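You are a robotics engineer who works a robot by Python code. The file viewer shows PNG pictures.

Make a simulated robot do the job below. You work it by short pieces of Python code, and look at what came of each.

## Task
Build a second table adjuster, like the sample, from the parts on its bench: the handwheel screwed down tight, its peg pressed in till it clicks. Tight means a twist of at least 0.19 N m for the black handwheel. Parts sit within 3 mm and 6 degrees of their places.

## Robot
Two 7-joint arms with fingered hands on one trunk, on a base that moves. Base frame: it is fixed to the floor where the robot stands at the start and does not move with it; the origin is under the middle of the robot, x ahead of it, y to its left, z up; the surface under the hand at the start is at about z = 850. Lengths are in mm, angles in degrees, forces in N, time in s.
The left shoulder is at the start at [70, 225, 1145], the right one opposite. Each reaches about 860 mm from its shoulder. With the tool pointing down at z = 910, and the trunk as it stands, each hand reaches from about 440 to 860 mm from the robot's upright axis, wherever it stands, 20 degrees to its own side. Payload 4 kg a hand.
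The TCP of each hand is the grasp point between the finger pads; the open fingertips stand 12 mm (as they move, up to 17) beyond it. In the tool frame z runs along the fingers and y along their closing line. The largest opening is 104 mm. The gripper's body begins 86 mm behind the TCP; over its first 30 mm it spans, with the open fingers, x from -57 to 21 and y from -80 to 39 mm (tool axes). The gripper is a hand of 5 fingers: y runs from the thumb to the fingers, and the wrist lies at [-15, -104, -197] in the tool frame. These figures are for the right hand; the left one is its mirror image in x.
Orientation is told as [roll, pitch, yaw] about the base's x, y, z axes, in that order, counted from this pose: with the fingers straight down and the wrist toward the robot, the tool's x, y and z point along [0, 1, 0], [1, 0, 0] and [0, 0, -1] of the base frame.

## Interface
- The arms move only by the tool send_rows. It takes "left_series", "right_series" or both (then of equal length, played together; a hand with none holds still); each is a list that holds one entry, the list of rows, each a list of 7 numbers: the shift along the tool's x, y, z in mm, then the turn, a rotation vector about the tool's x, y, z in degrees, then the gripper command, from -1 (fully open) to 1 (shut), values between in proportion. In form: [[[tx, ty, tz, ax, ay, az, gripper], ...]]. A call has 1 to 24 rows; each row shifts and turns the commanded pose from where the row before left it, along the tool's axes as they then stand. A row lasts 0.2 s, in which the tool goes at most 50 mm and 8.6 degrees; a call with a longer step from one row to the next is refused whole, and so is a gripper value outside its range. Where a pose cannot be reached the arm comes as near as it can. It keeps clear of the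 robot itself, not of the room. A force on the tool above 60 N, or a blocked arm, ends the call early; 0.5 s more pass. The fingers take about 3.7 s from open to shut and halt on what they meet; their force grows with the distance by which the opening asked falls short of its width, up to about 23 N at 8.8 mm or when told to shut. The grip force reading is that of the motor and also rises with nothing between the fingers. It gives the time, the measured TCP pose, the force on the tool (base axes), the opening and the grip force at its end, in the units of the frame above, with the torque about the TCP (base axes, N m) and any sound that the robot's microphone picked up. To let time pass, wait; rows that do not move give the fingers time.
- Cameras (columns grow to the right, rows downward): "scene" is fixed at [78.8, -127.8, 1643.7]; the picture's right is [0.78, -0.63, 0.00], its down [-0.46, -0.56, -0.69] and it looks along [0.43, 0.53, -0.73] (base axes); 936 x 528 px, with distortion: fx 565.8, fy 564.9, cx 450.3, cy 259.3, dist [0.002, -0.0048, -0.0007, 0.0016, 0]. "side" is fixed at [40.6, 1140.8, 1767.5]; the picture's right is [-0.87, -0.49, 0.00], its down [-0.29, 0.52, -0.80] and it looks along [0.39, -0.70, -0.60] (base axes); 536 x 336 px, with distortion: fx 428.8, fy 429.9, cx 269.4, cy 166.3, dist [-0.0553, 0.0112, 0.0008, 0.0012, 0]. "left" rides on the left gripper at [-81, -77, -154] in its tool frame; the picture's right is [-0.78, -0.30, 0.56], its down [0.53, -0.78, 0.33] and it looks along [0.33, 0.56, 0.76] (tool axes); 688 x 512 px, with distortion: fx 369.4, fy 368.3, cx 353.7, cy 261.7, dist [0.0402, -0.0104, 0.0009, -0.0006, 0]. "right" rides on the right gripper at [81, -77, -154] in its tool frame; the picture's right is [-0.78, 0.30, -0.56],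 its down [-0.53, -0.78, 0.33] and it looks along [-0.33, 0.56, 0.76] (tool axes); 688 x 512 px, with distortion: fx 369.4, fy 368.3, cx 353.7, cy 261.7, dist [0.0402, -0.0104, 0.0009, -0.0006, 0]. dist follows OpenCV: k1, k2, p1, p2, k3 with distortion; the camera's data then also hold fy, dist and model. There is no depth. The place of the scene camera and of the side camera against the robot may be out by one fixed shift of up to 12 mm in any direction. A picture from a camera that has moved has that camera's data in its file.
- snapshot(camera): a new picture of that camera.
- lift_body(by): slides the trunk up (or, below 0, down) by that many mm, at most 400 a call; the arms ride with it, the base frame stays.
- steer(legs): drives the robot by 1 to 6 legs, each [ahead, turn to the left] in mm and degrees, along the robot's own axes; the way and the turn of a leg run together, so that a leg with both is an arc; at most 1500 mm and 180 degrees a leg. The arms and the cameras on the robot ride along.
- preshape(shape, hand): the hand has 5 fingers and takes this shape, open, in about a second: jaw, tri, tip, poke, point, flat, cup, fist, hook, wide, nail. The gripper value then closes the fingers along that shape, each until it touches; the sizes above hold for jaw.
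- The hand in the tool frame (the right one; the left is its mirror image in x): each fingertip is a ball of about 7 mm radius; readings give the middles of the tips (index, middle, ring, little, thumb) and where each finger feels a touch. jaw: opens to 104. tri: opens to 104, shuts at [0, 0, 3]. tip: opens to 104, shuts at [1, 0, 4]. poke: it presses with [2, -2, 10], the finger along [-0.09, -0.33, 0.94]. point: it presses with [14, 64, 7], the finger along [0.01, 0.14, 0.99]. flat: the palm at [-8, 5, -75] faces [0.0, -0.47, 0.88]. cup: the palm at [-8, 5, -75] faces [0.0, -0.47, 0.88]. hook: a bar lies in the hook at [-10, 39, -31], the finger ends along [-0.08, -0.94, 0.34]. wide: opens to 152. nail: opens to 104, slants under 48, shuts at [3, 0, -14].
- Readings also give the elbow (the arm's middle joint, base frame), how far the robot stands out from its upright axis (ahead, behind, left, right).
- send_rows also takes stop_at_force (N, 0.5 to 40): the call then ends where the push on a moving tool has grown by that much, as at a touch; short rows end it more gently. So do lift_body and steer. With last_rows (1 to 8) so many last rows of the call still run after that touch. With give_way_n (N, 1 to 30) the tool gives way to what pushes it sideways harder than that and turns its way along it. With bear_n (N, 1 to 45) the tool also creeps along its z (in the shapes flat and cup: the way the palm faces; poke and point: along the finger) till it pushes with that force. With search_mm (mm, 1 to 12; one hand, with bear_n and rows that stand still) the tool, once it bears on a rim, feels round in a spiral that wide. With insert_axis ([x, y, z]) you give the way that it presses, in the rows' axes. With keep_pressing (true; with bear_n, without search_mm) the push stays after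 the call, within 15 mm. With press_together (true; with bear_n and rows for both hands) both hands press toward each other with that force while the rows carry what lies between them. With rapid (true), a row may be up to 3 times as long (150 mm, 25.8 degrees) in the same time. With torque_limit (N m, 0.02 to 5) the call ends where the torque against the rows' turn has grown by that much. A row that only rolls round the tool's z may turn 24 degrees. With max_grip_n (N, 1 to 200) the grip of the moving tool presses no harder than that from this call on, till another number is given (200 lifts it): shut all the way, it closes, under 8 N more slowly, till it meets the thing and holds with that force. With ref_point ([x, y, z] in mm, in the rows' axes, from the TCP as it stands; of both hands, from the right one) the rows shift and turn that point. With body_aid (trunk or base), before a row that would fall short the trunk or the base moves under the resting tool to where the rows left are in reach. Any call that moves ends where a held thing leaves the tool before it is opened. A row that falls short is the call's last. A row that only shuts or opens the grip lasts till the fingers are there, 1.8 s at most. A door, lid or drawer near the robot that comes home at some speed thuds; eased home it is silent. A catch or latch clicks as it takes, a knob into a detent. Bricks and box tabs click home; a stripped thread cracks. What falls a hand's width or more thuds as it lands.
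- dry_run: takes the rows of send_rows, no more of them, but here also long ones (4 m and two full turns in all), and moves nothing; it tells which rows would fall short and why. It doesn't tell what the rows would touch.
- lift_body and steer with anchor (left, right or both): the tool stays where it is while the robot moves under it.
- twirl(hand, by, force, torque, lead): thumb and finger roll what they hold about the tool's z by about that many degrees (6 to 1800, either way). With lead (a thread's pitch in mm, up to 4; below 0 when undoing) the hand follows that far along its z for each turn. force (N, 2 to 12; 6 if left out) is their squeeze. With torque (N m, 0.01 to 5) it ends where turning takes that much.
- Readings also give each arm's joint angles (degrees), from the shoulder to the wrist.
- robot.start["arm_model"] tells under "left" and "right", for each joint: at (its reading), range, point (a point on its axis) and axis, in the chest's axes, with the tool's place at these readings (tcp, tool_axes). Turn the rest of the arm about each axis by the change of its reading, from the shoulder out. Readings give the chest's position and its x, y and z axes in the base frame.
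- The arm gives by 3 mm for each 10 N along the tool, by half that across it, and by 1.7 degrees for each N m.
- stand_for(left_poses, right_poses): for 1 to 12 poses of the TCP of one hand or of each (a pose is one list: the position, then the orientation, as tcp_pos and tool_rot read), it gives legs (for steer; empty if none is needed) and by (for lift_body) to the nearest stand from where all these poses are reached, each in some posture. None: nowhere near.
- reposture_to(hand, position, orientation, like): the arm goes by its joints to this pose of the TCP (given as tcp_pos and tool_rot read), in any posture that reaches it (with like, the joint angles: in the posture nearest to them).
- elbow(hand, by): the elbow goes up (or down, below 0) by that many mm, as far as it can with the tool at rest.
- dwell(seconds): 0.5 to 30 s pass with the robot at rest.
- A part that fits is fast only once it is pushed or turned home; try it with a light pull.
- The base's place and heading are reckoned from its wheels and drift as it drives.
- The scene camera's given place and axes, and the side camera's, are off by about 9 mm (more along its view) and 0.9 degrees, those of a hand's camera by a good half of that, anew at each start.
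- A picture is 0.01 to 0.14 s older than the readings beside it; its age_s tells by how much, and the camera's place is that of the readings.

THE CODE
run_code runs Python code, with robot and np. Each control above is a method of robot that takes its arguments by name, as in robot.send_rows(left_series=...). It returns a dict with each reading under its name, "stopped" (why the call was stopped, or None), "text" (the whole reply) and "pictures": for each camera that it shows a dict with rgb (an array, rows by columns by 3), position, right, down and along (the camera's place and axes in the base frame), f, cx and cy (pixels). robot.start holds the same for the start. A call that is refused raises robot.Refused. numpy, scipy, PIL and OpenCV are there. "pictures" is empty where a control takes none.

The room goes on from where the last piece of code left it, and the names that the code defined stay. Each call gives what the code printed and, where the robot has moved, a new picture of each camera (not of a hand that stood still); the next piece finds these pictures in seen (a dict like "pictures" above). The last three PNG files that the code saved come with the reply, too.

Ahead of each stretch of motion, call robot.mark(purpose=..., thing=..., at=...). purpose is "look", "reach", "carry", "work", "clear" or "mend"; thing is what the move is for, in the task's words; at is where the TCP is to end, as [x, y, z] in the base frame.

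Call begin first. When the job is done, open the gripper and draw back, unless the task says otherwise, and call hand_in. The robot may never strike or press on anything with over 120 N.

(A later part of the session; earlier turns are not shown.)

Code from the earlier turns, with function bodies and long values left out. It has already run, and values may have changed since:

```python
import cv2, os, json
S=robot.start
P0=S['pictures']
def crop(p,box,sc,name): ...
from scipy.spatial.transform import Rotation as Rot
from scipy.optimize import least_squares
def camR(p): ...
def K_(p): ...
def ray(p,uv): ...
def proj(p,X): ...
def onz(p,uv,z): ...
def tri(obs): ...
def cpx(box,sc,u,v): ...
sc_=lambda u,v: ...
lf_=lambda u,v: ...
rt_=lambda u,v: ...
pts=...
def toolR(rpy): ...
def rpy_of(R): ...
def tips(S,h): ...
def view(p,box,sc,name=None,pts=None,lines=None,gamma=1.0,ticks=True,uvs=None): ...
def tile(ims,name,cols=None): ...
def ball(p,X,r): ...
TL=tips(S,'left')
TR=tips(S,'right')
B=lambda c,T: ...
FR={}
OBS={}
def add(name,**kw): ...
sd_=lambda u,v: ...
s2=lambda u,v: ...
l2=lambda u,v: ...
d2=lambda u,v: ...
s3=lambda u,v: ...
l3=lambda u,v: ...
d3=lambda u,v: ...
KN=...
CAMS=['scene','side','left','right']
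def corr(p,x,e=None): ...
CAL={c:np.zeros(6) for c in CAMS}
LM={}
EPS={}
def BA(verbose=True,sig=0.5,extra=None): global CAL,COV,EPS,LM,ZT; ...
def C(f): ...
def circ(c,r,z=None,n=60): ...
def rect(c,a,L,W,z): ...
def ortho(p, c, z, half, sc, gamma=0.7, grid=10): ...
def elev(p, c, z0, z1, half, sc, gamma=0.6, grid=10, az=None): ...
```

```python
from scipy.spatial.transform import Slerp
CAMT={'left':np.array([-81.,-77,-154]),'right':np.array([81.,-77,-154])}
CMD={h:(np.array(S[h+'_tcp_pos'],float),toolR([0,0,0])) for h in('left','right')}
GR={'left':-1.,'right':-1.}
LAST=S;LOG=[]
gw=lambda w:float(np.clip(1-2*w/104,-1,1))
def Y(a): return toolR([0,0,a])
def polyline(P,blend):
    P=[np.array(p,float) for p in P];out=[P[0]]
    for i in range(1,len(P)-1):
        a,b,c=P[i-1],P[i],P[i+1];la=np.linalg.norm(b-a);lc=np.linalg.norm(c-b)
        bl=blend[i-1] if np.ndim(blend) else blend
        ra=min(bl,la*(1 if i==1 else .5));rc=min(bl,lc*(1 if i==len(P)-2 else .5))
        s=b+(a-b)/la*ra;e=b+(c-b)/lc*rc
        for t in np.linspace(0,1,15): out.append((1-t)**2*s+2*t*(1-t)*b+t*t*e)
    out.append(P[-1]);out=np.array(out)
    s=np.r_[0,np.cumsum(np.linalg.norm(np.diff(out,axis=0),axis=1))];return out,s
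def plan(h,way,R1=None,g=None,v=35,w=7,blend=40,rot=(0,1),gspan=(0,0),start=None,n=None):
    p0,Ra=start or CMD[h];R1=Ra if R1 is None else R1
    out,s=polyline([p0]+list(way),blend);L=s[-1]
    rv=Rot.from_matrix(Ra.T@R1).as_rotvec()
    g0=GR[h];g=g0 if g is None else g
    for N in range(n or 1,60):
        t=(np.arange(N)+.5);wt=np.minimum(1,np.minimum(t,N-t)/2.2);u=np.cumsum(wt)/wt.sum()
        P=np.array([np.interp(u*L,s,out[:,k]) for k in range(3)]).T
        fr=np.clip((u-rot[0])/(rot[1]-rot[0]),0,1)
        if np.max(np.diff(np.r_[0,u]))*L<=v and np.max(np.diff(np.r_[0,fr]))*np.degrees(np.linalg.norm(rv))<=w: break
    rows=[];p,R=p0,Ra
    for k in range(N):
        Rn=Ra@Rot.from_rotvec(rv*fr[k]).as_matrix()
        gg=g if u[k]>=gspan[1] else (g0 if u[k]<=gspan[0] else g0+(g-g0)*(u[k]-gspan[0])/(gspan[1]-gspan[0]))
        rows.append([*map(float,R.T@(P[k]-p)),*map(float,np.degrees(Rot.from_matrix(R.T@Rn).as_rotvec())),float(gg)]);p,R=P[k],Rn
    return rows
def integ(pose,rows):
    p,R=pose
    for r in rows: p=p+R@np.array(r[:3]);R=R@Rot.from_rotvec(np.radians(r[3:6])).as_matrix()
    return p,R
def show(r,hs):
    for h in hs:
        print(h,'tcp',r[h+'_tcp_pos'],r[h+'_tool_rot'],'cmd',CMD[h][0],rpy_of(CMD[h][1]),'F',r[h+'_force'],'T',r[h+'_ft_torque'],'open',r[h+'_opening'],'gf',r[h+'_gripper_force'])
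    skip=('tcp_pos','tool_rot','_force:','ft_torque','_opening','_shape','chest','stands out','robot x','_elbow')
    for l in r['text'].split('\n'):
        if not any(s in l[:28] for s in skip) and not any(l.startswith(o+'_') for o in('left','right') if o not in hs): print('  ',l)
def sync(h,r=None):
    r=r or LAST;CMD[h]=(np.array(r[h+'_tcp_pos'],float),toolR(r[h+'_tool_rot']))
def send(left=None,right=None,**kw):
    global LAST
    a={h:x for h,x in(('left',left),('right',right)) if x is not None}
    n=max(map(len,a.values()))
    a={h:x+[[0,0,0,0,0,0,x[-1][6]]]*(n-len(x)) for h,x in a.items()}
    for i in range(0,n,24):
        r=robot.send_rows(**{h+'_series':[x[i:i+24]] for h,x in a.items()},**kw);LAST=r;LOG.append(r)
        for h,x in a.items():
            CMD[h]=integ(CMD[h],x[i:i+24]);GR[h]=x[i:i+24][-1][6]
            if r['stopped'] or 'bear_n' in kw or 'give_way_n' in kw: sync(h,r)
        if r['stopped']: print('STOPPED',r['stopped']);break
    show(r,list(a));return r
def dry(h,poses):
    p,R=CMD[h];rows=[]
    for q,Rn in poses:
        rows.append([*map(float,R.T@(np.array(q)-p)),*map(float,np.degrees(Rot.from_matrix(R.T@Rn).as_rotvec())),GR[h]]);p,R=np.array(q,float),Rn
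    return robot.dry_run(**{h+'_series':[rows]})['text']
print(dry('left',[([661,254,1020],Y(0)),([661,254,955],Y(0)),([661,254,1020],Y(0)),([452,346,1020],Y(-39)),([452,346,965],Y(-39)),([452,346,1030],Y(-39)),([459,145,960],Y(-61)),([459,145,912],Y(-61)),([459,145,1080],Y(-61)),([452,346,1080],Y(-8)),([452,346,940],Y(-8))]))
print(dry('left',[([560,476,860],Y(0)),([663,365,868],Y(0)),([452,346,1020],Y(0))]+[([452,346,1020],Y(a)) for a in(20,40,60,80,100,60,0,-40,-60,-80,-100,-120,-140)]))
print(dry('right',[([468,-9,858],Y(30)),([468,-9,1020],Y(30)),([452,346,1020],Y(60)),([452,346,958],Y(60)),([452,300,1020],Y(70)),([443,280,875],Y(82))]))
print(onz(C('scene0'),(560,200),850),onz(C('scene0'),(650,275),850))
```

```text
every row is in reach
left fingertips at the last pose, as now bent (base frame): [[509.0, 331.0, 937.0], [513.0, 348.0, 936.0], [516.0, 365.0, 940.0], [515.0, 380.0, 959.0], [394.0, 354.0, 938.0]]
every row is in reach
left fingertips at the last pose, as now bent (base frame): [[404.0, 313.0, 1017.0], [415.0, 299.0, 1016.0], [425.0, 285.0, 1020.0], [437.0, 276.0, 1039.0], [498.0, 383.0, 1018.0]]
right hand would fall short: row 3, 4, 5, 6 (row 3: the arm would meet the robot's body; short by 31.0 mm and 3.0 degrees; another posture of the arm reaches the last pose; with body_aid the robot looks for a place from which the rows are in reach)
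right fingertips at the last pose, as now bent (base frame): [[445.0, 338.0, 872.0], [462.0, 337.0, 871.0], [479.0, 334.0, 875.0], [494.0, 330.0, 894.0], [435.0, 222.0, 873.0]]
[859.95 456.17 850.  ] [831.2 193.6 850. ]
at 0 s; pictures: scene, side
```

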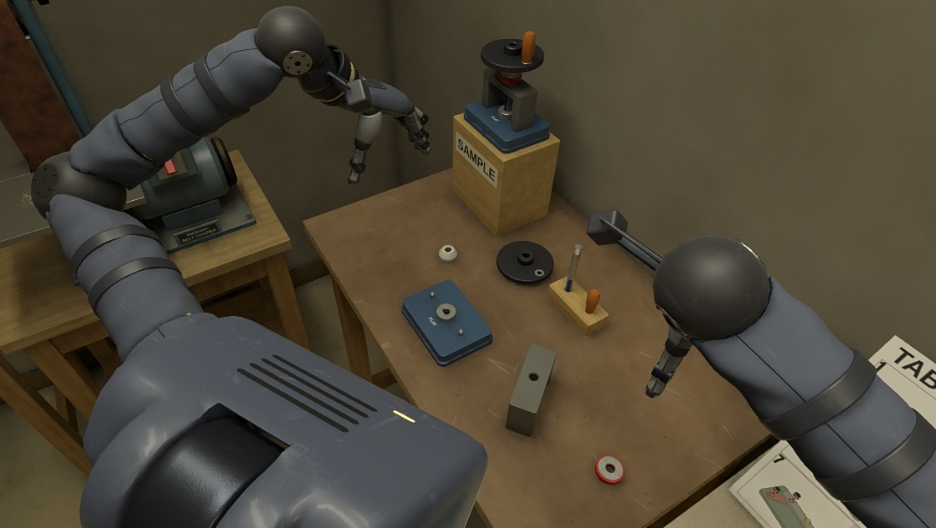

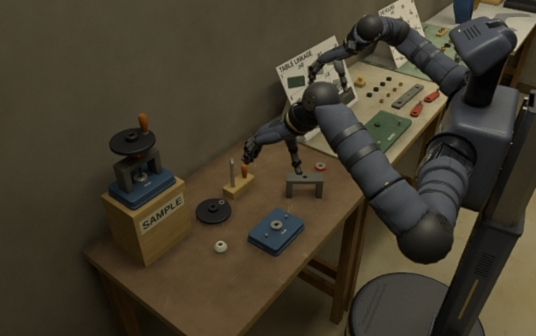

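```python
print(dry('left',[([452,346,1030],Y(-8)),([460,150,960],Y(-30)),([468,-9,890],Y(-50)),([468,-9,858],Y(-50)),([468,-9,900],Y(-50)),([452,300,1030],Y(-20))]))
robot.mark(purpose='reach',thing='spindle',at=[661,253,958])
r=send(left=plan('left',[[661,253,1075],[661,253,1015]],Y(0),g=gw(46),gspan=(0,.7),v=40,blend=60))
```

```text
left hand would fall short: row 3, 4, 5 (row 3: joint 1, 2 at its end (1 is at the shoulder); short by 54.0 mm and 6.0 degrees; another posture of the arm reaches the last pose; with body_aid the robot looks for a place from which the rows are in reach)
left fingertips at the last pose, as now bent (base frame): [[505.0, 274.0, 1027.0], [512.0, 289.0, 1026.0], [519.0, 305.0, 1030.0], [521.0, 320.0, 1049.0], [397.0, 319.0, 1028.0]]
left tcp [662.7, 252.0, 1015.9] [0.0, 0.0, 0.0] cmd [ 661.  253. 1015.] [0. 0. 0.] F [0.5, -0.3, -0.5] T [-0.01, 0.01, -0.02] open 44.2 gf 0.1
   clock: 3.0
   left_fingertips: [[-5.6, 29.6, 4.1], [10.2, 29.6, 4.1], [26.4, 30.5, 0.0], [42.8, 32.0, -12.0], [0.4, -30.4, 3.4]]
   left_joint angles: [-52.2, 143.7, 41.8, 86.2, 95.1, -42.4, 47.4]
   left joints allow a turn about the tool's z of: [70.0, -40.0]
   trunk travel left (down, up): [-640.0, 300.0]
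at 3 s; pictures: scene, left, side
```

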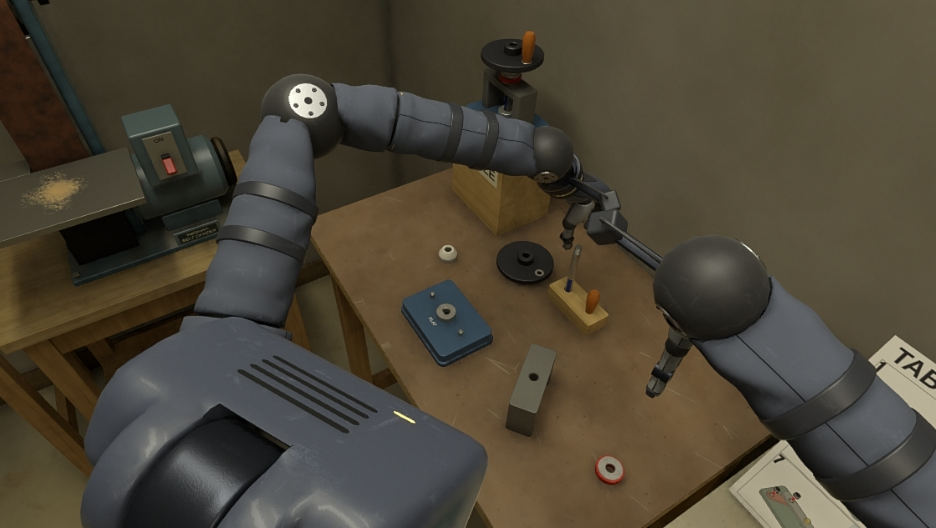

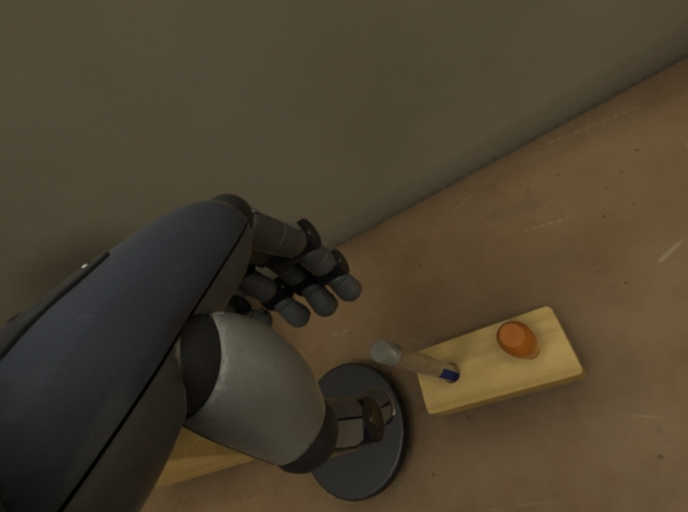

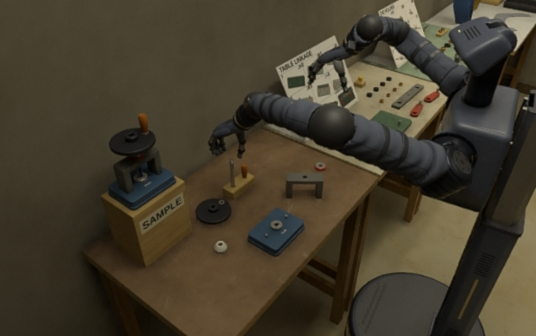

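```python
RD={}
def reg(tag,cams=('left',),r=None,src=None):
    r=r or LAST
    for c in cams:
        p=(src or seen)[c];FR[c+tag]=(c,p);RD[c+tag]=r
        if c in CAMT:
            R=toolR(r[c+'_tool_rot']);print(c+tag,'cam in tool',R.T@(p['position']-r[c+'_tcp_pos']),'tcp from cam',p['position']-R@CAMT[c],'cmd',CMD[c][0])
reg('1',('left','scene','side'))
print(r['pictures']['left']['position'],seen['left']['position'], r['robot x, y, heading'],r['chest position'])
T1=tips(r,'left');p=C('left1')
view(p,(260,240,600,460),4.4,'a.png',pts=[LM[k] for k in('sp_top','peg_top','blk1','blk2','blk3','peghole')],lines=[ball(p,t,7) for t in T1],gamma=.6)
tile([view(C('scene1'),(545,195,615,270),9,lines=[ball(C('scene1'),t,7) for t in T1],gamma=.6),view(C('side1'),(200,115,270,190),9,lines=[ball(C('side1'),t,7) for t in T1],gamma=.6)],'b.png')
```

```text
left1 cam in tool [ -80.7  -75.9 -151.7] tcp from cam [ 663.8  252.3 1013.6] cmd [ 661.  253. 1015.]
Traceback (most recent call last):
  File "code11", line 10, in <module>
    print(r['pictures']['left']['position'],seen['left']['position'], r['robot x, y, heading'],r['chest position'])
          ~~~~~~~~~~~~~^^^^^^^^
KeyError: 'left'
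at 3 s; pictures: none, as the robot has not moved
```

```python
print(r['pictures'].keys(),seen['left']['position'], r['robot x, y, heading'],r['chest position'])
q=robot.snapshot(camera='left');print(q['text']);print(q['pictures']['left']['position'],q.keys())
T1=tips(r,'left');p=C('left1')
view(p,(260,240,600,460),4.4,'a.png',pts=[LM[k] for k in('sp_top','peg_top','blk1','blk2','blk3','peghole')],lines=[ball(p,t,7) for t in T1],gamma=.6)
tile([view(C('scene1'),(545,195,615,270),9,lines=[ball(C('scene1'),t,7) for t in T1],gamma=.6),view(C('side1'),(200,115,270,190),9,lines=[ball(C('side1'),t,7) for t in T1],gamma=.6)],'b.png')
```

```text
dict_keys([]) [ 586.8  171.3 1167.6] [-2.4, -1.5, -0.1] [1.0, -0.8, 1144.0]
taken
[ 586.8  171.3 1167.6] dict_keys(['stopped', 'text', 'taken', 'pictures'])
at 3 s; pictures: a.png, b.png
```

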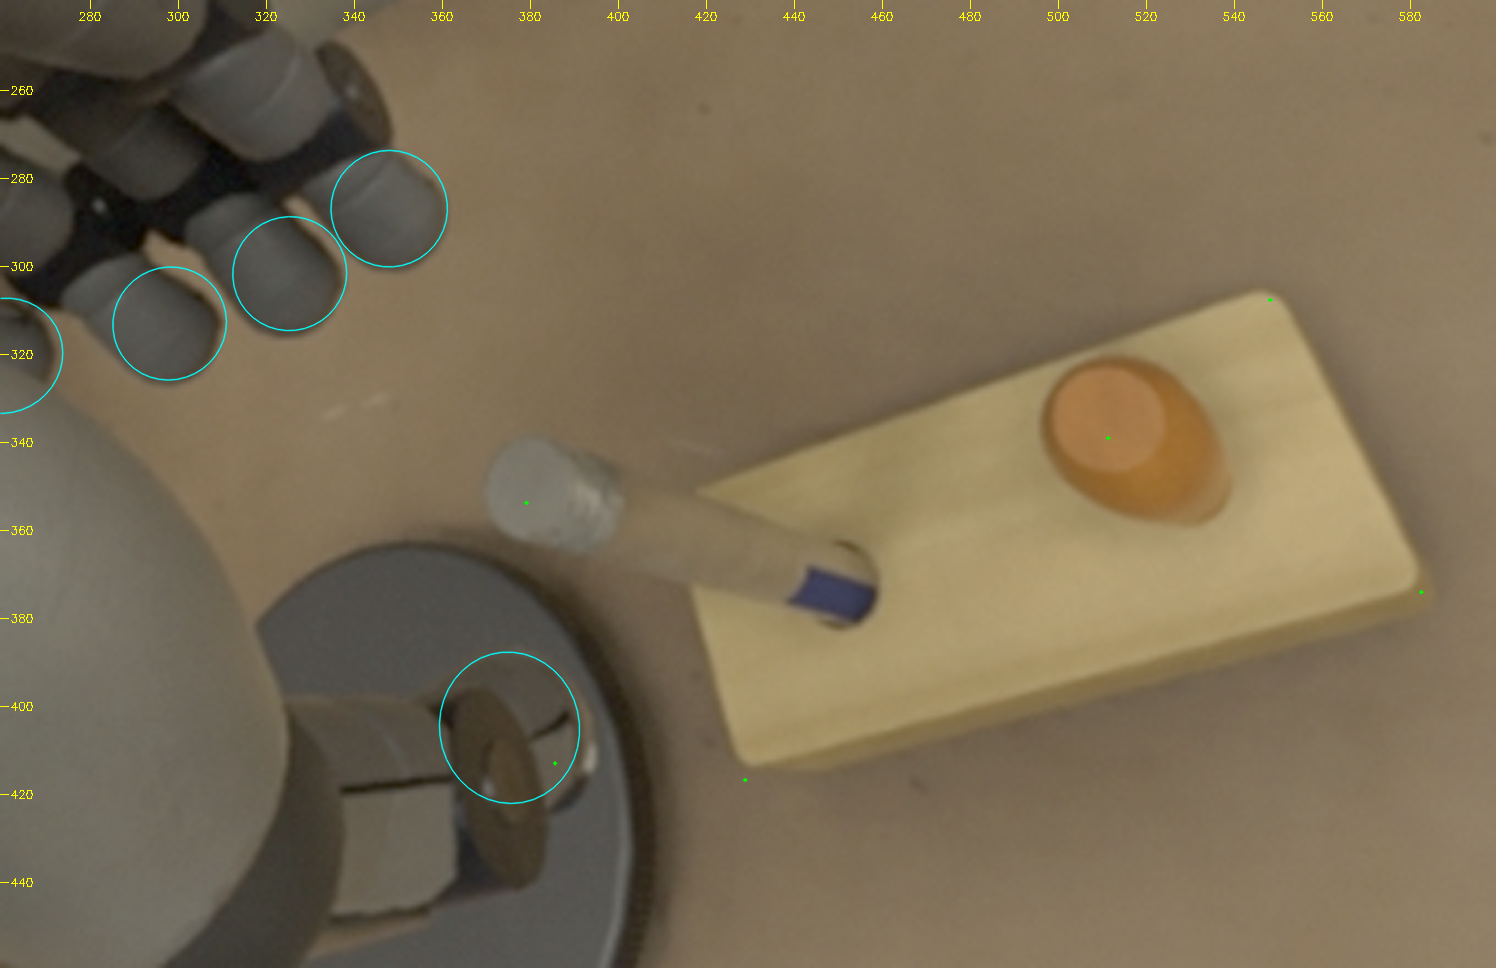

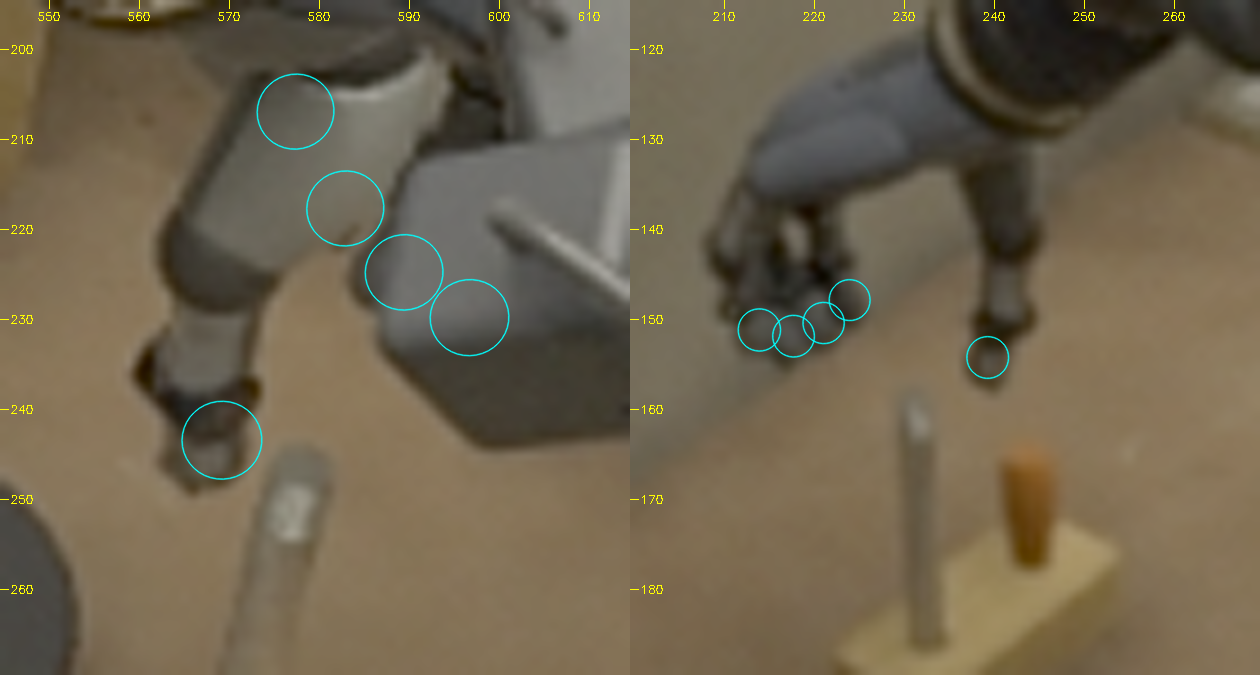

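```python
a1=lambda u,v:cpx((260,240),4.4,u,v)
add('sp_top',left1=a1(532,490));add('peg_top',left1=a1(1108,419));add('blk1',left1=a1(741,769));add('blk2',left1=a1(1424,584));add('blk3',left1=a1(1275,286))
for i,uv in zip((0,1,2),[(386,210),(285,277),(165,325)]): KN.append(('left1',T1[i],a1(*uv),2.))
KN+=[('scene1',T1[4],np.array([566.9,244.]),1.2),('side1',T1[4],np.array([239.3,155.]),1.)]
from scipy import ndimage as ndi
def specks(f,thr=4.5):
    p=C(f);im=p['rgb'].astype(float);g=np.log(im.sum(2)+10)
    d=ndi.gaussian_filter(g,2.6)-ndi.gaussian_filter(g,1.0)
    sm=ndi.gaussian_filter(im,(1.2,1.2,0));rg=sm[...,0]/(sm[...,1]+1);gb=sm[...,1]/(sm[...,2]+1)
    m=(rg>1.2)&(rg<1.5)&(gb>1.25)&(gb<1.75)&(sm[...,0]>60)
    m=ndi.binary_erosion(ndi.binary_closing(m,iterations=2),iterations=7)
    s=1.48*np.median(np.abs(d[m]));out=[]
    ys,xs=np.nonzero((d==ndi.maximum_filter(d,7))&m&(d>thr*s))
    for y,x in zip(ys,xs):
        H=np.array([[d[y,x+1]+d[y,x-1]-2*d[y,x],(d[y+1,x+1]+d[y-1,x-1]-d[y+1,x-1]-d[y-1,x+1])/4],[0,d[y+1,x]+d[y-1,x]-2*d[y,x]]]);H[1,0]=H[0,1]
        e=np.linalg.eigvalsh(-H)
        if e[0]<.3*e[1]: continue
        o=-np.linalg.solve(H,[(d[y,x+1]-d[y,x-1])/2,(d[y+1,x]-d[y-1,x])/2]);uv=np.array([x,y])+o
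        out.append((uv,onz(p,uv,ZT),d[y,x]/s))
    return out
def autotie(frames,tol=3.5):
    for k in [k for k in OBS if k.startswith('T_a')]: OBS.pop(k);LM.pop(k,None)
    cl=[]
    for f in frames:
        for uv,X,s in specks(f):
            c=[c for c in cl if np.linalg.norm(c[0]-X)<tol and f not in c[1]]
            if c: c[0][1][f]=uv
            else: cl.append((X,{f:uv}))
    n=0
    for X,o in cl:
        if len({(FR[f][0] if FR[f][0] in('scene','side') else f) for f in o})>=2: OBS['T_a%d'%n]=o;LM['T_a%d'%n]=X;n+=1
    print('ties',n,{f:sum(f in OBS[k] for k in OBS if k.startswith('T_a')) for f in frames})
BA(False)
TF=['left0','right0','scene0','left1']
autotie(TF);BA()
```

```text
cost 28.63503431524882 n 130 ZT 848.2551867586413 1.8076992879556615
scene [ -5.19  -0.06 -14.08   0.43   0.24  -0.32] [2.54 2.73 1.83 0.17 0.16 0.14]
side [ 2.07  0.26  5.09 -0.07  0.36 -0.11] [4.48 4.26 4.14 0.2  0.2  0.21]
left [-0.62 -2.96  7.79  0.16  0.27 -0.39] [0.86 0.82 1.27 0.17 0.17 0.15]
right [ 1.52  7.38 -0.23 -0.59  0.41  0.25] [1.3  1.37 1.53 0.22 0.22 0.15]
ties 37 {'left0': 18, 'right0': 31, 'scene0': 24, 'left1': 15}
cost 34.51037101089241 n 232 ZT 847.9155251912488 1.3984521559116236
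scene [ -5.97   0.25 -13.43   0.43   0.31  -0.46] [2.2  2.26 1.51 0.14 0.13 0.1 ]
side [ 2.95  1.84  6.26  0.02  0.33 -0.13] [4.42 4.11 3.83 0.19 0.2  0.2 ]
left [-1.08 -2.98  7.91  0.18  0.38 -0.47] [0.75 0.71 1.15 0.14 0.14 0.13]
right [ 0.55  7.93 -1.01 -0.45  0.63  0.24] [1.11 1.1  1.27 0.16 0.17 0.13]
right0 [ 0.01  0.09 -0.02 -0.02  0.02  0.01]
left0 [-0.06 -0.08  0.    0.03 -0.01 -0.01]
left1 [ 0.04  0.04  0.09 -0.03  0.03 -0.01]
sp_top [662.73 252.61 987.34] [0.9 0.7 1.2] {'scene0': [0.0, -0.0], 'left0': [0.6, 0.1], 'right0': [-0.0, 0.3], 'side0': [0.0, -0.1], 'left1': [-0.6, -0.1]}
peg_top [655.22 195.4  927.66] [1.  0.7 1.4] {'scene0': [0.1, 0.3], 'left0': [-0.5, -0.4], 'right0': [0.2, -0.2], 'side0': [0.0, 0.7], 'left1': [0.1, 0.3]}
socket [453.72 345.2  887.02] [1.  0.9 1.8] {'scene0': [-0.1, 0.2], 'left0': [-0.1, -0.0], 'side0': [0.2, -0.2]}
dowL [460.75 393.35 884.96] [1.  1.  1.6] {'scene0': [0.1, -0.2], 'left0': [0.1, 0.0], 'side0': [-0.0, 0.3]}
dowR [447.25 297.76 884.95] [0.9 0.8 1.6] {'scene0': [0.2, -0.1], 'left0': [0.0, 0.1], 'side0': [-0.0, -0.1]}
cone_top [562.79 475.38 868.81] [1.3 1.2 2. ] {'scene0': [0.0, 0.1], 'left0': [-0.0, 0.1], 'side0': [-0.2, -0.2]}
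hub_top [665.32 363.82 876.73] [1.5 1.  2. ] {'scene0': [0.2, -0.1], 'left0': [0.0, 0.2], 'side0': [0.0, -0.1]}
peghole [662.5  322.78 863.81] [1.5 0.9 2. ] {'scene0': [0.1, 0.0], 'left0': [-0.0, 0.1], 'side0': [0.0, -0.1]}
br_hole [461.29 144.28 920.57] [0.9 0.8 1.9] {'scene0': [0.2, 0.1], 'right0': [-0.1, -0.0], 'side0': [-0.1, -0.0]}
bear [470.52 -10.09 861.91] [1.1 0.8 2.2] {'scene0': [-0.0, -0.1], 'right0': [0.1, 0.1], 'side0': [-0.1, 0.1]}
br_c1 [520.02 153.13 924.37] [1.6 1.3 3.7] {'scene0': [0.1, 0.1], 'right0': [-0.1, -0.0]}
br_c2 [420.03  98.57 922.21] [0.8 0.8 2.4] {'scene0': [0.3, 0.1], 'right0': [-0.1, -0.0]}
blk2 [628.83 174.16 877.71] [1.  0.7 1.5] {'scene0': [-0.0, -0.3], 'left0': [0.1, 0.5], 'right0': [-0.4, -0.1], 'side0': [0.3, -0.3], 'left1': [0.2, -0.4]}
blk3 [675.49 167.63 877.64] [1.1 0.7 1.6] {'scene0': [-0.1, -0.0], 'left0': [-0.0, -0.4], 'right0': [0.1, 0.4], 'left1': [-0.2, 0.1]}
blk1 [643.88 282.58 876.98] [1.  0.8 1.5] {'scene0': [0.1, 0.0], 'left0': [-0.7, -0.6], 'right0': [-0.5, 0.1], 'side0': [0.2, 0.2], 'left1': [0.5, -0.2]}
box_t_nr [ 677.89  458.66 1035.65] [1.6 1.1 1.6] {'scene0': [-0.3, 0.1], 'left0': [0.1, -0.1], 'side0': [-0.3, -0.1]}
box_t_nl [ 701.68  632.48 1035.62] [1.8 1.6 1.7] {'scene0': [0.1, -0.1], 'side0': [0.1, 0.1]}
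box_t_fr [ 806.12  439.89 1037.73] [2.7 1.4 2.1] {'scene0': [-0.0, 0.0], 'left0': [-0.0, -0.0]}
T_box_nr [678.47 458.7  847.91] [1.4 1.2 1.4] {'scene0': [0.1, 0.3], 'left0': [-0.1, 0.4], 'side0': [-0.3, -0.8]}
T_box_nl [702.91 633.15 848.  ] [1.7 1.6 1.4] {'scene0': [0.3, 1.0], 'left0': [-0.3, -0.1], 'side0': [-0.1, 0.5]}
lab_tr [ 678.51  471.49 1008.87] [1.5 1.1 1.6] {'scene0': [0.1, 0.3], 'left0': [-0.1, 0.1], 'side0': [-0.0, -0.3]}
lab_br [677.65 470.74 966.23] [1.6 1.1 1.7] {'scene0': [0.0, -0.1], 'left0': [0.0, -0.1], 'side0': [0.2, 0.3]}
T_corner [388.89 747.98 847.89] [1.4 2.  1.4] {'scene0': [-0.0, -0.7], 'left0': [0.3, 0.1]}
s_hub [ 754.68  537.07 1205.56] [1.8 1.3 1.2] {'scene0': [0.2, -0.4], 'left0': [0.0, 0.0], 'side0': [0.2, 0.3]}
T_sp1 [567.64 421.68 847.91] [1.2 1.1 1.4] {'scene0': [-0.1, -0.0], 'left0': [0.0, -0.0]}
T_sp2 [559.22 367.94 847.92] [1.1 1.  1.4] {'scene0': [-0.1, 0.2], 'left0': [-0.1, -0.1]}
T_sp3 [541.21 361.26 847.93] [1.1 1.  1.4] {'scene0': [-0.2, 0.2], 'left0': [-0.1, -0.1]}
T_sp4 [477.83  96.09 847.94] [0.9 0.8 1.4] {'scene0': [-0.1, 0.3], 'right0': [0.0, -0.2]}
T_sp5 [511.3   71.46 847.93] [1.  0.8 1.4] {'scene0': [-0.1, 0.2], 'right0': [0.1, -0.1]}
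T_sp7 [486.32  52.73 847.92] [0.9 0.8 1.4] {'scene0': [-0.1, 0.0], 'right0': [0.1, -0.0]}
left0 [0.1 0.1]; left0 [-0.6 -1.1]; left0 [0.1 1.2]; left0 [-3.2 -0.1]; right0 [-1.9  0.5]; right0 [-0.6 -0.8]; right0 [0.3 2.7]; right0 [ 2.4 -2.5]; scene0 [-0.8  0.4]; scene0 [-0.6  0.2]; scene0 [-0.6 -0.6]; side0 [ 0.  -0.2]; left1 [ 0.4 -0.3]; left1 [ 0.5 -0.7]; left1 [ 0.3 -0.3]; scene1 [ 1.2 -0.3]; side1 [ 0.2 -0.4];
at 3 s; pictures: none, as the robot has not moved
```

```python
c=LM['sp_top']
tile([elev(C(f),c,860,920,12,14,.7,grid=2) for f in('scene0','left0','right0','left1')],'a.png')
def blueprof(p,c,z0,z1,half=12):
    o=elev(p,c,z0,z1,half,10,1.0,grid=0).astype(float)
    b=(o[...,0]).mean(0);return b
for f in('scene0','left0','right0','left1'):
    p=C(f);d=p['position']-c;az=np.degrees(np.arctan2(d[1],d[0]))%360
    z0,z1=(880,897) if f!='left1' else (865,888)
    b=blueprof(p,c,z0,z1);x=(np.arange(len(b))+.5)/10-12;i=b.argmin();th=(b.min()+np.median(b))/2
    l=i
    while b[l]<th:l-=1
    rr=i
    while b[rr]<th:rr+=1
    print(f,'az %.1f'%az,x[l]+.05,x[rr]-.05)
```

```text
scene0 az 212.9 -4.2 3.3999999999999995
left0 az 163.1 0.10000000000000071 4.8999999999999995
right0 az 217.5 -4.4 2.8
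left1 az 229.1 -4.9 2.000000000000001
at 3 s; pictures: a.png
```

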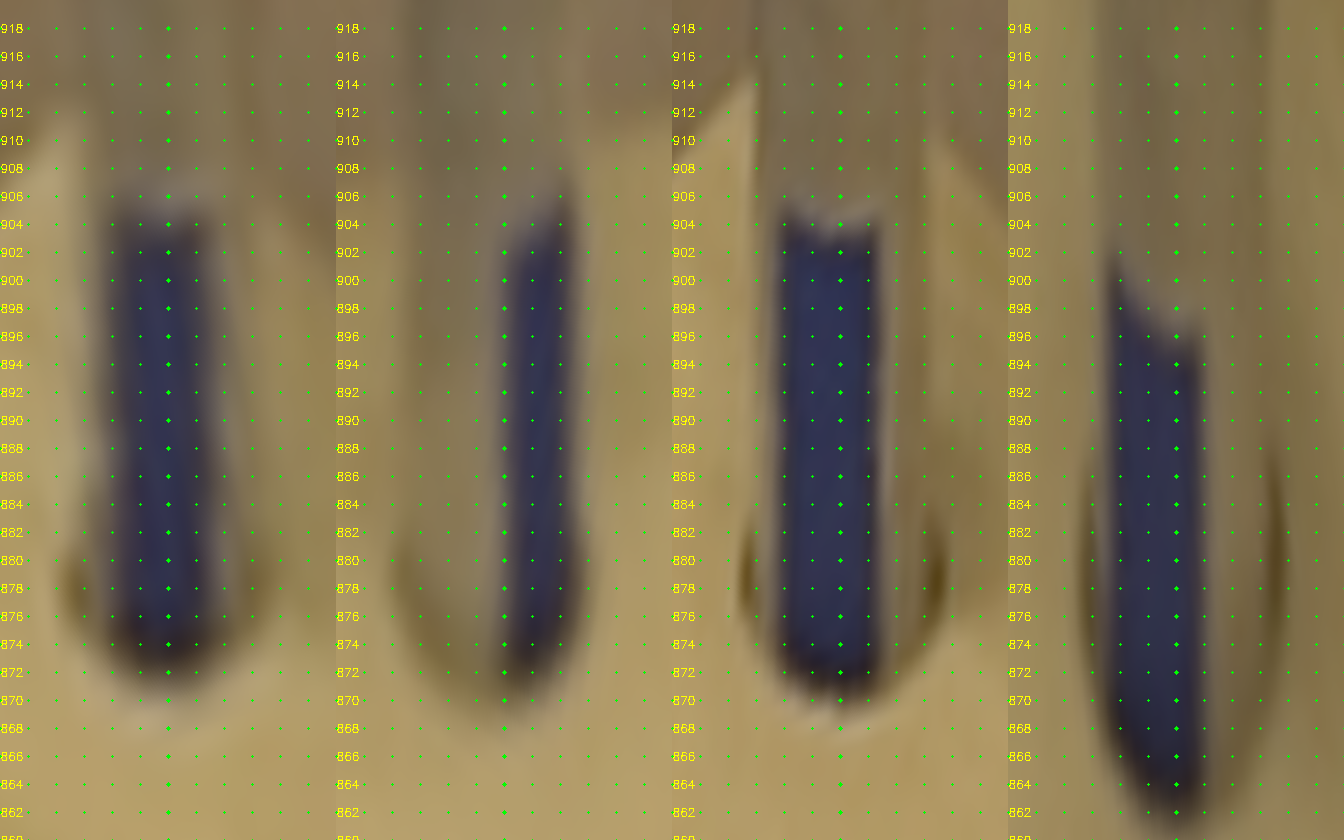

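```python
def rel(h,d): return CMD[h][0]+np.array(d,float)
rows=plan('left',[rel('left',[-1.3,-1.6,-57])],g=gw(30),gspan=(.3,1),v=20)
r=send(left=rows+[[0,0,0,0,0,0,1.]],max_grip_n=18)
```

```text
left tcp [662.5, 250.1, 958.2] [0.0, 0.0, 0.0] cmd [659.7 251.4 958. ] [0. 0. 0.] F [-0.2, 0.1, -0.8] T [0.01, -0.02, 0.01] open 3.9 gf 18.2
   clock: 6.2
   left_fingertips: [[-6.2, 3.1, 3.0], [10.9, 12.7, 3.8], [26.3, 2.9, -0.1], [43.0, 5.7, -12.1], [-1.1, -5.6, 1.5]]
   left_touch: [-, [9.4, 7.7, 4.1], -, -, [-1.4, -2.7, 2.1]]
   left_joint angles: [-56.7, 145.0, 38.5, 87.9, 87.6, -36.3, 55.6]
   left joints allow a turn about the tool's z of: [60.0, -30.0]
   trunk travel left (down, up): [-640.0, 300.0]
at 6 s; pictures: scene, left, side
```

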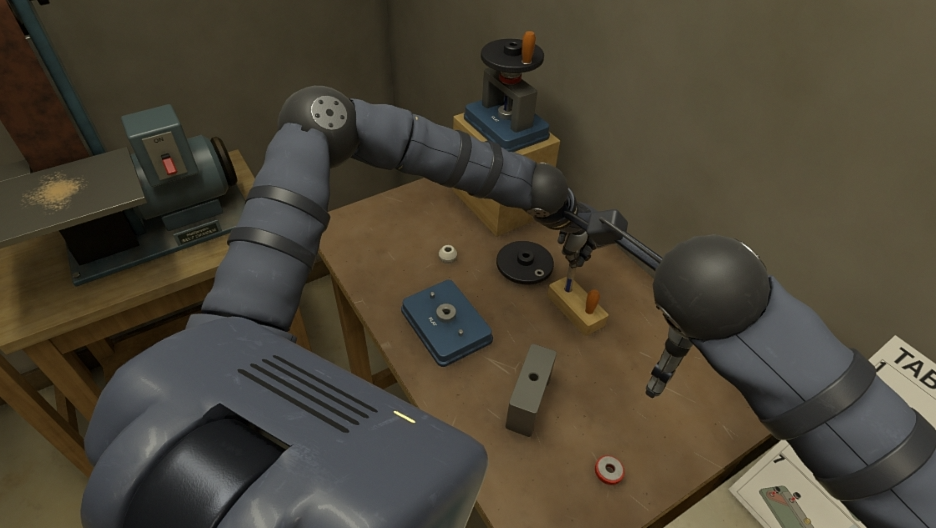

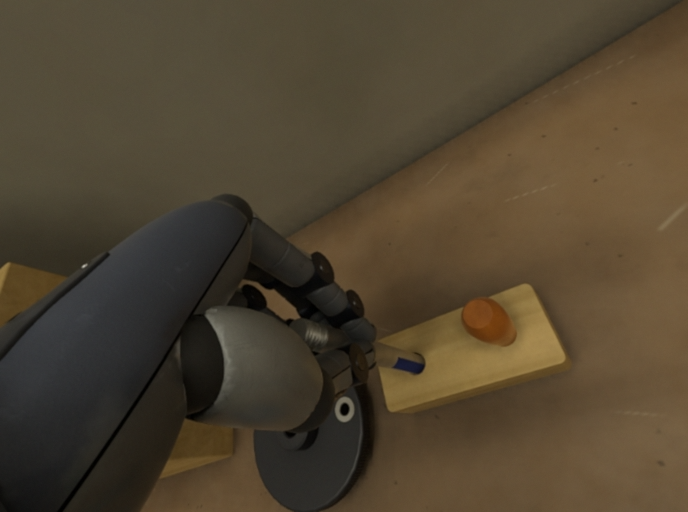

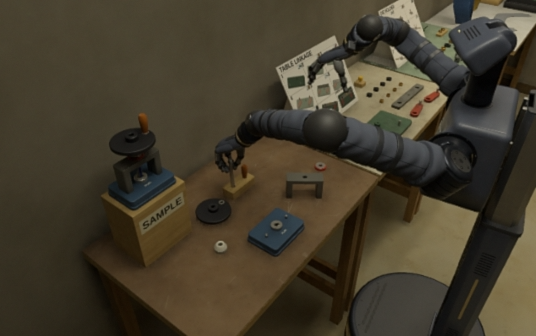

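```python
reg('2',('left','scene','side'))
T2=tips(r,'left');p=C('left2');c=LM['sp_top']
L=[circ(c,6,z) for z in(987,955,908,877)]
view(p,(270,280,450,420),8,'a.png',lines=[ball(p,t,7) for t in T2]+L,gamma=.5)
view(p,(270,280,450,420),8,'b.png',gamma=.5)
q=robot.snapshot(camera='right');reg('2',('right',),src=q['pictures'])
tile([view(C('scene2'),(545,225,615,310),9,lines=[ball(C('scene2'),t,7) for t in T2]+L,gamma=.6),view(C('right2'),(0,0,100,130),6,lines=[ball(C('right2'),t,7) for t in T2]+L,gamma=.6)],'c.png')
```

```text
left2 cam in tool [ -81.7  -78.6 -151.7] tcp from cam [660.9 249.4 955.9] cmd [659.7 251.4 958. ]
right2 cam in tool [  80.03  -76.59 -154.73] tcp from cam [ 477.81  -29.97 1160.73] cmd [ 477.2  -29.1 1160.2]
at 6 s; pictures: a.png, b.png, c.png
```

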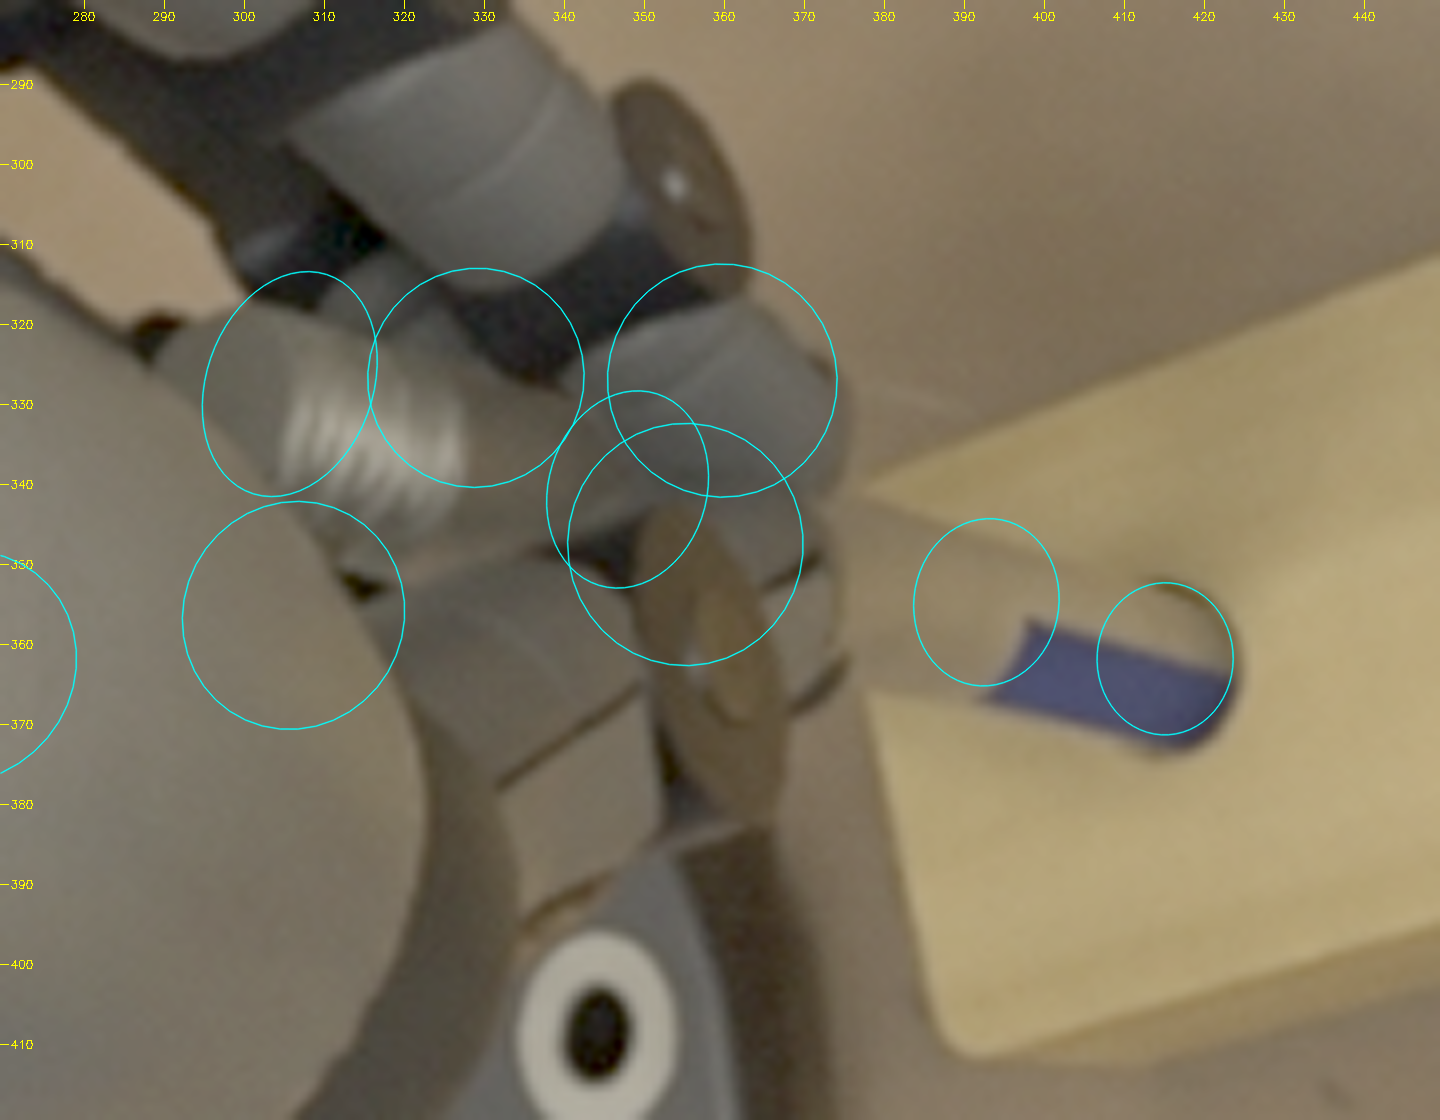

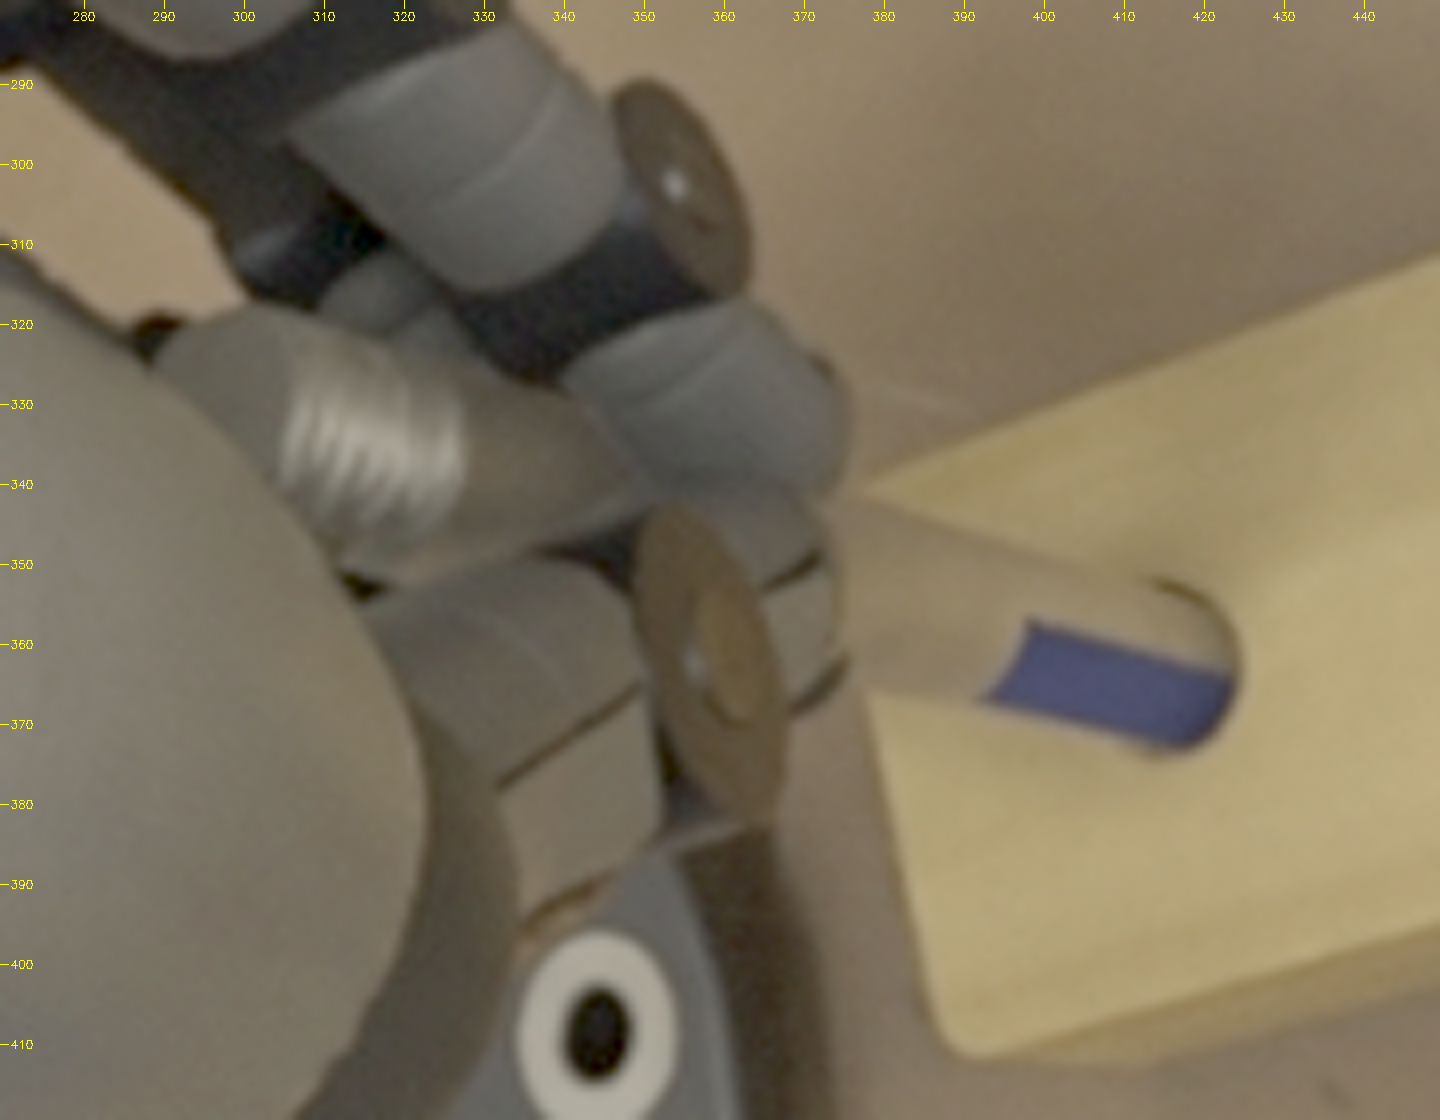

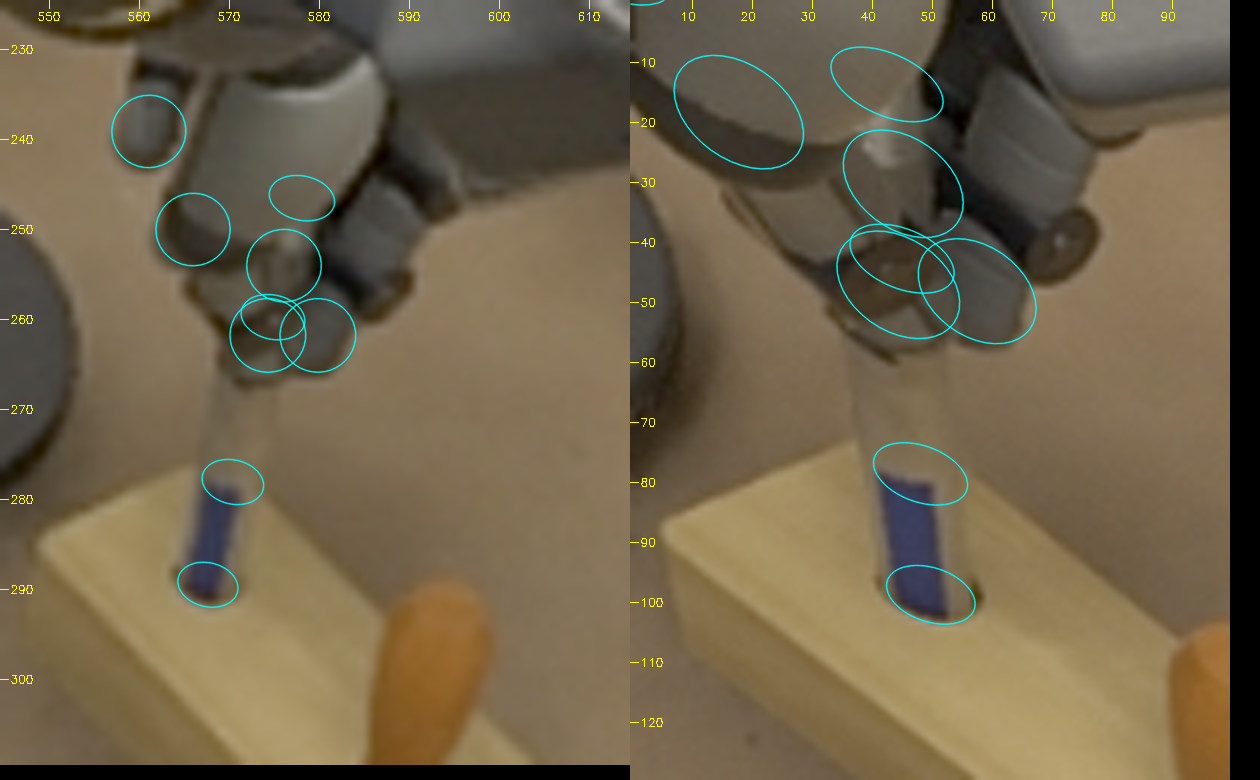

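```python
robot.mark(purpose='mend',thing='spindle',at=[662.5,255.5,958])
r=send(left=[[0,0,0,0,0,0,gw(24)],[2.7,.3,0,0,0,0,gw(24)],[2.7,.3,0,0,0,0,gw(24)]])
```

```text
left tcp [661.3, 255.2, 959.9] [0.0, 0.0, 0.0] cmd [660.3 256.8 958. ] [0. 0. 0.] F [0.2, 0.1, -0.1] T [0.0, -0.03, 0.0] open 24.6 gf 0.2
   clock: 8.3
   left_fingertips: [[-5.9, 18.9, 5.1], [10.9, 18.2, 4.5], [26.6, 20.4, 0.2], [43.5, 22.0, -12.4], [-0.9, -19.4, 3.0]]
   left_joint angles: [-56.6, 144.3, 38.4, 87.8, 88.0, -36.3, 54.5]
   left joints allow a turn about the tool's z of: [60.0, -30.0]
   trunk travel left (down, up): [-640.0, 300.0]
at 8 s; pictures: scene, left, side
```

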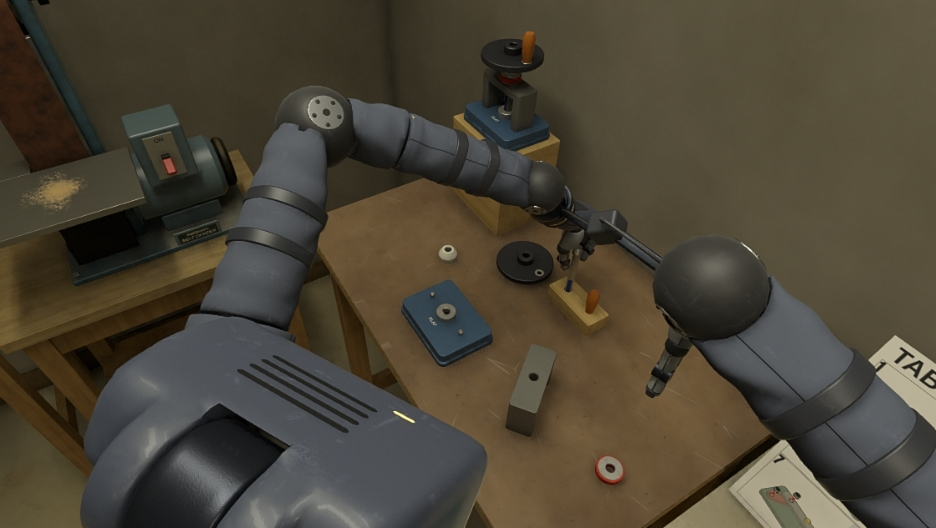

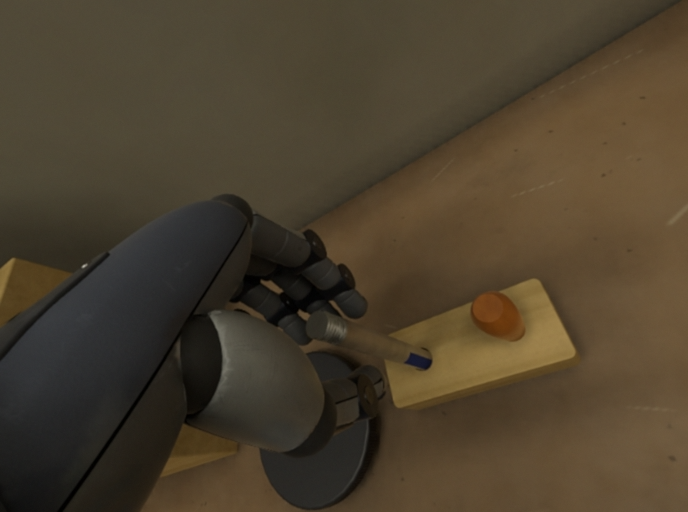

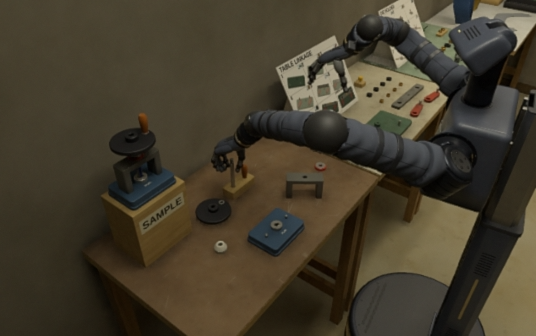

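```python
reg('3',('left','scene','side'))
T3=tips(r,'left');p=C('left3');c=LM['sp_top']
L=[circ(c,6,z) for z in(987,955,908,877)]
view(p,(270,280,450,420),8,'a.png',lines=[ball(p,t,7) for t in T3]+L,gamma=.5)
q=robot.snapshot(camera='right');reg('3',('right',),src=q['pictures'])
tile([view(C('scene3'),(545,225,615,310),9,lines=[ball(C('scene3'),t,7) for t in T3]+L,gamma=.6),view(C('right3'),(0,0,100,130),6,lines=[ball(C('right3'),t,7) for t in T3]+L,gamma=.6)],'c.png')
```

```text
left3 cam in tool [ -80.1  -75.5 -150.8] tcp from cam [662.8 256.1 956.7] cmd [660.3 256.8 958. ]
right3 cam in tool [  80.03  -76.59 -154.73] tcp from cam [ 477.81  -29.97 1160.73] cmd [ 477.2  -29.1 1160.2]
at 8 s; pictures: a.png, c.png
```

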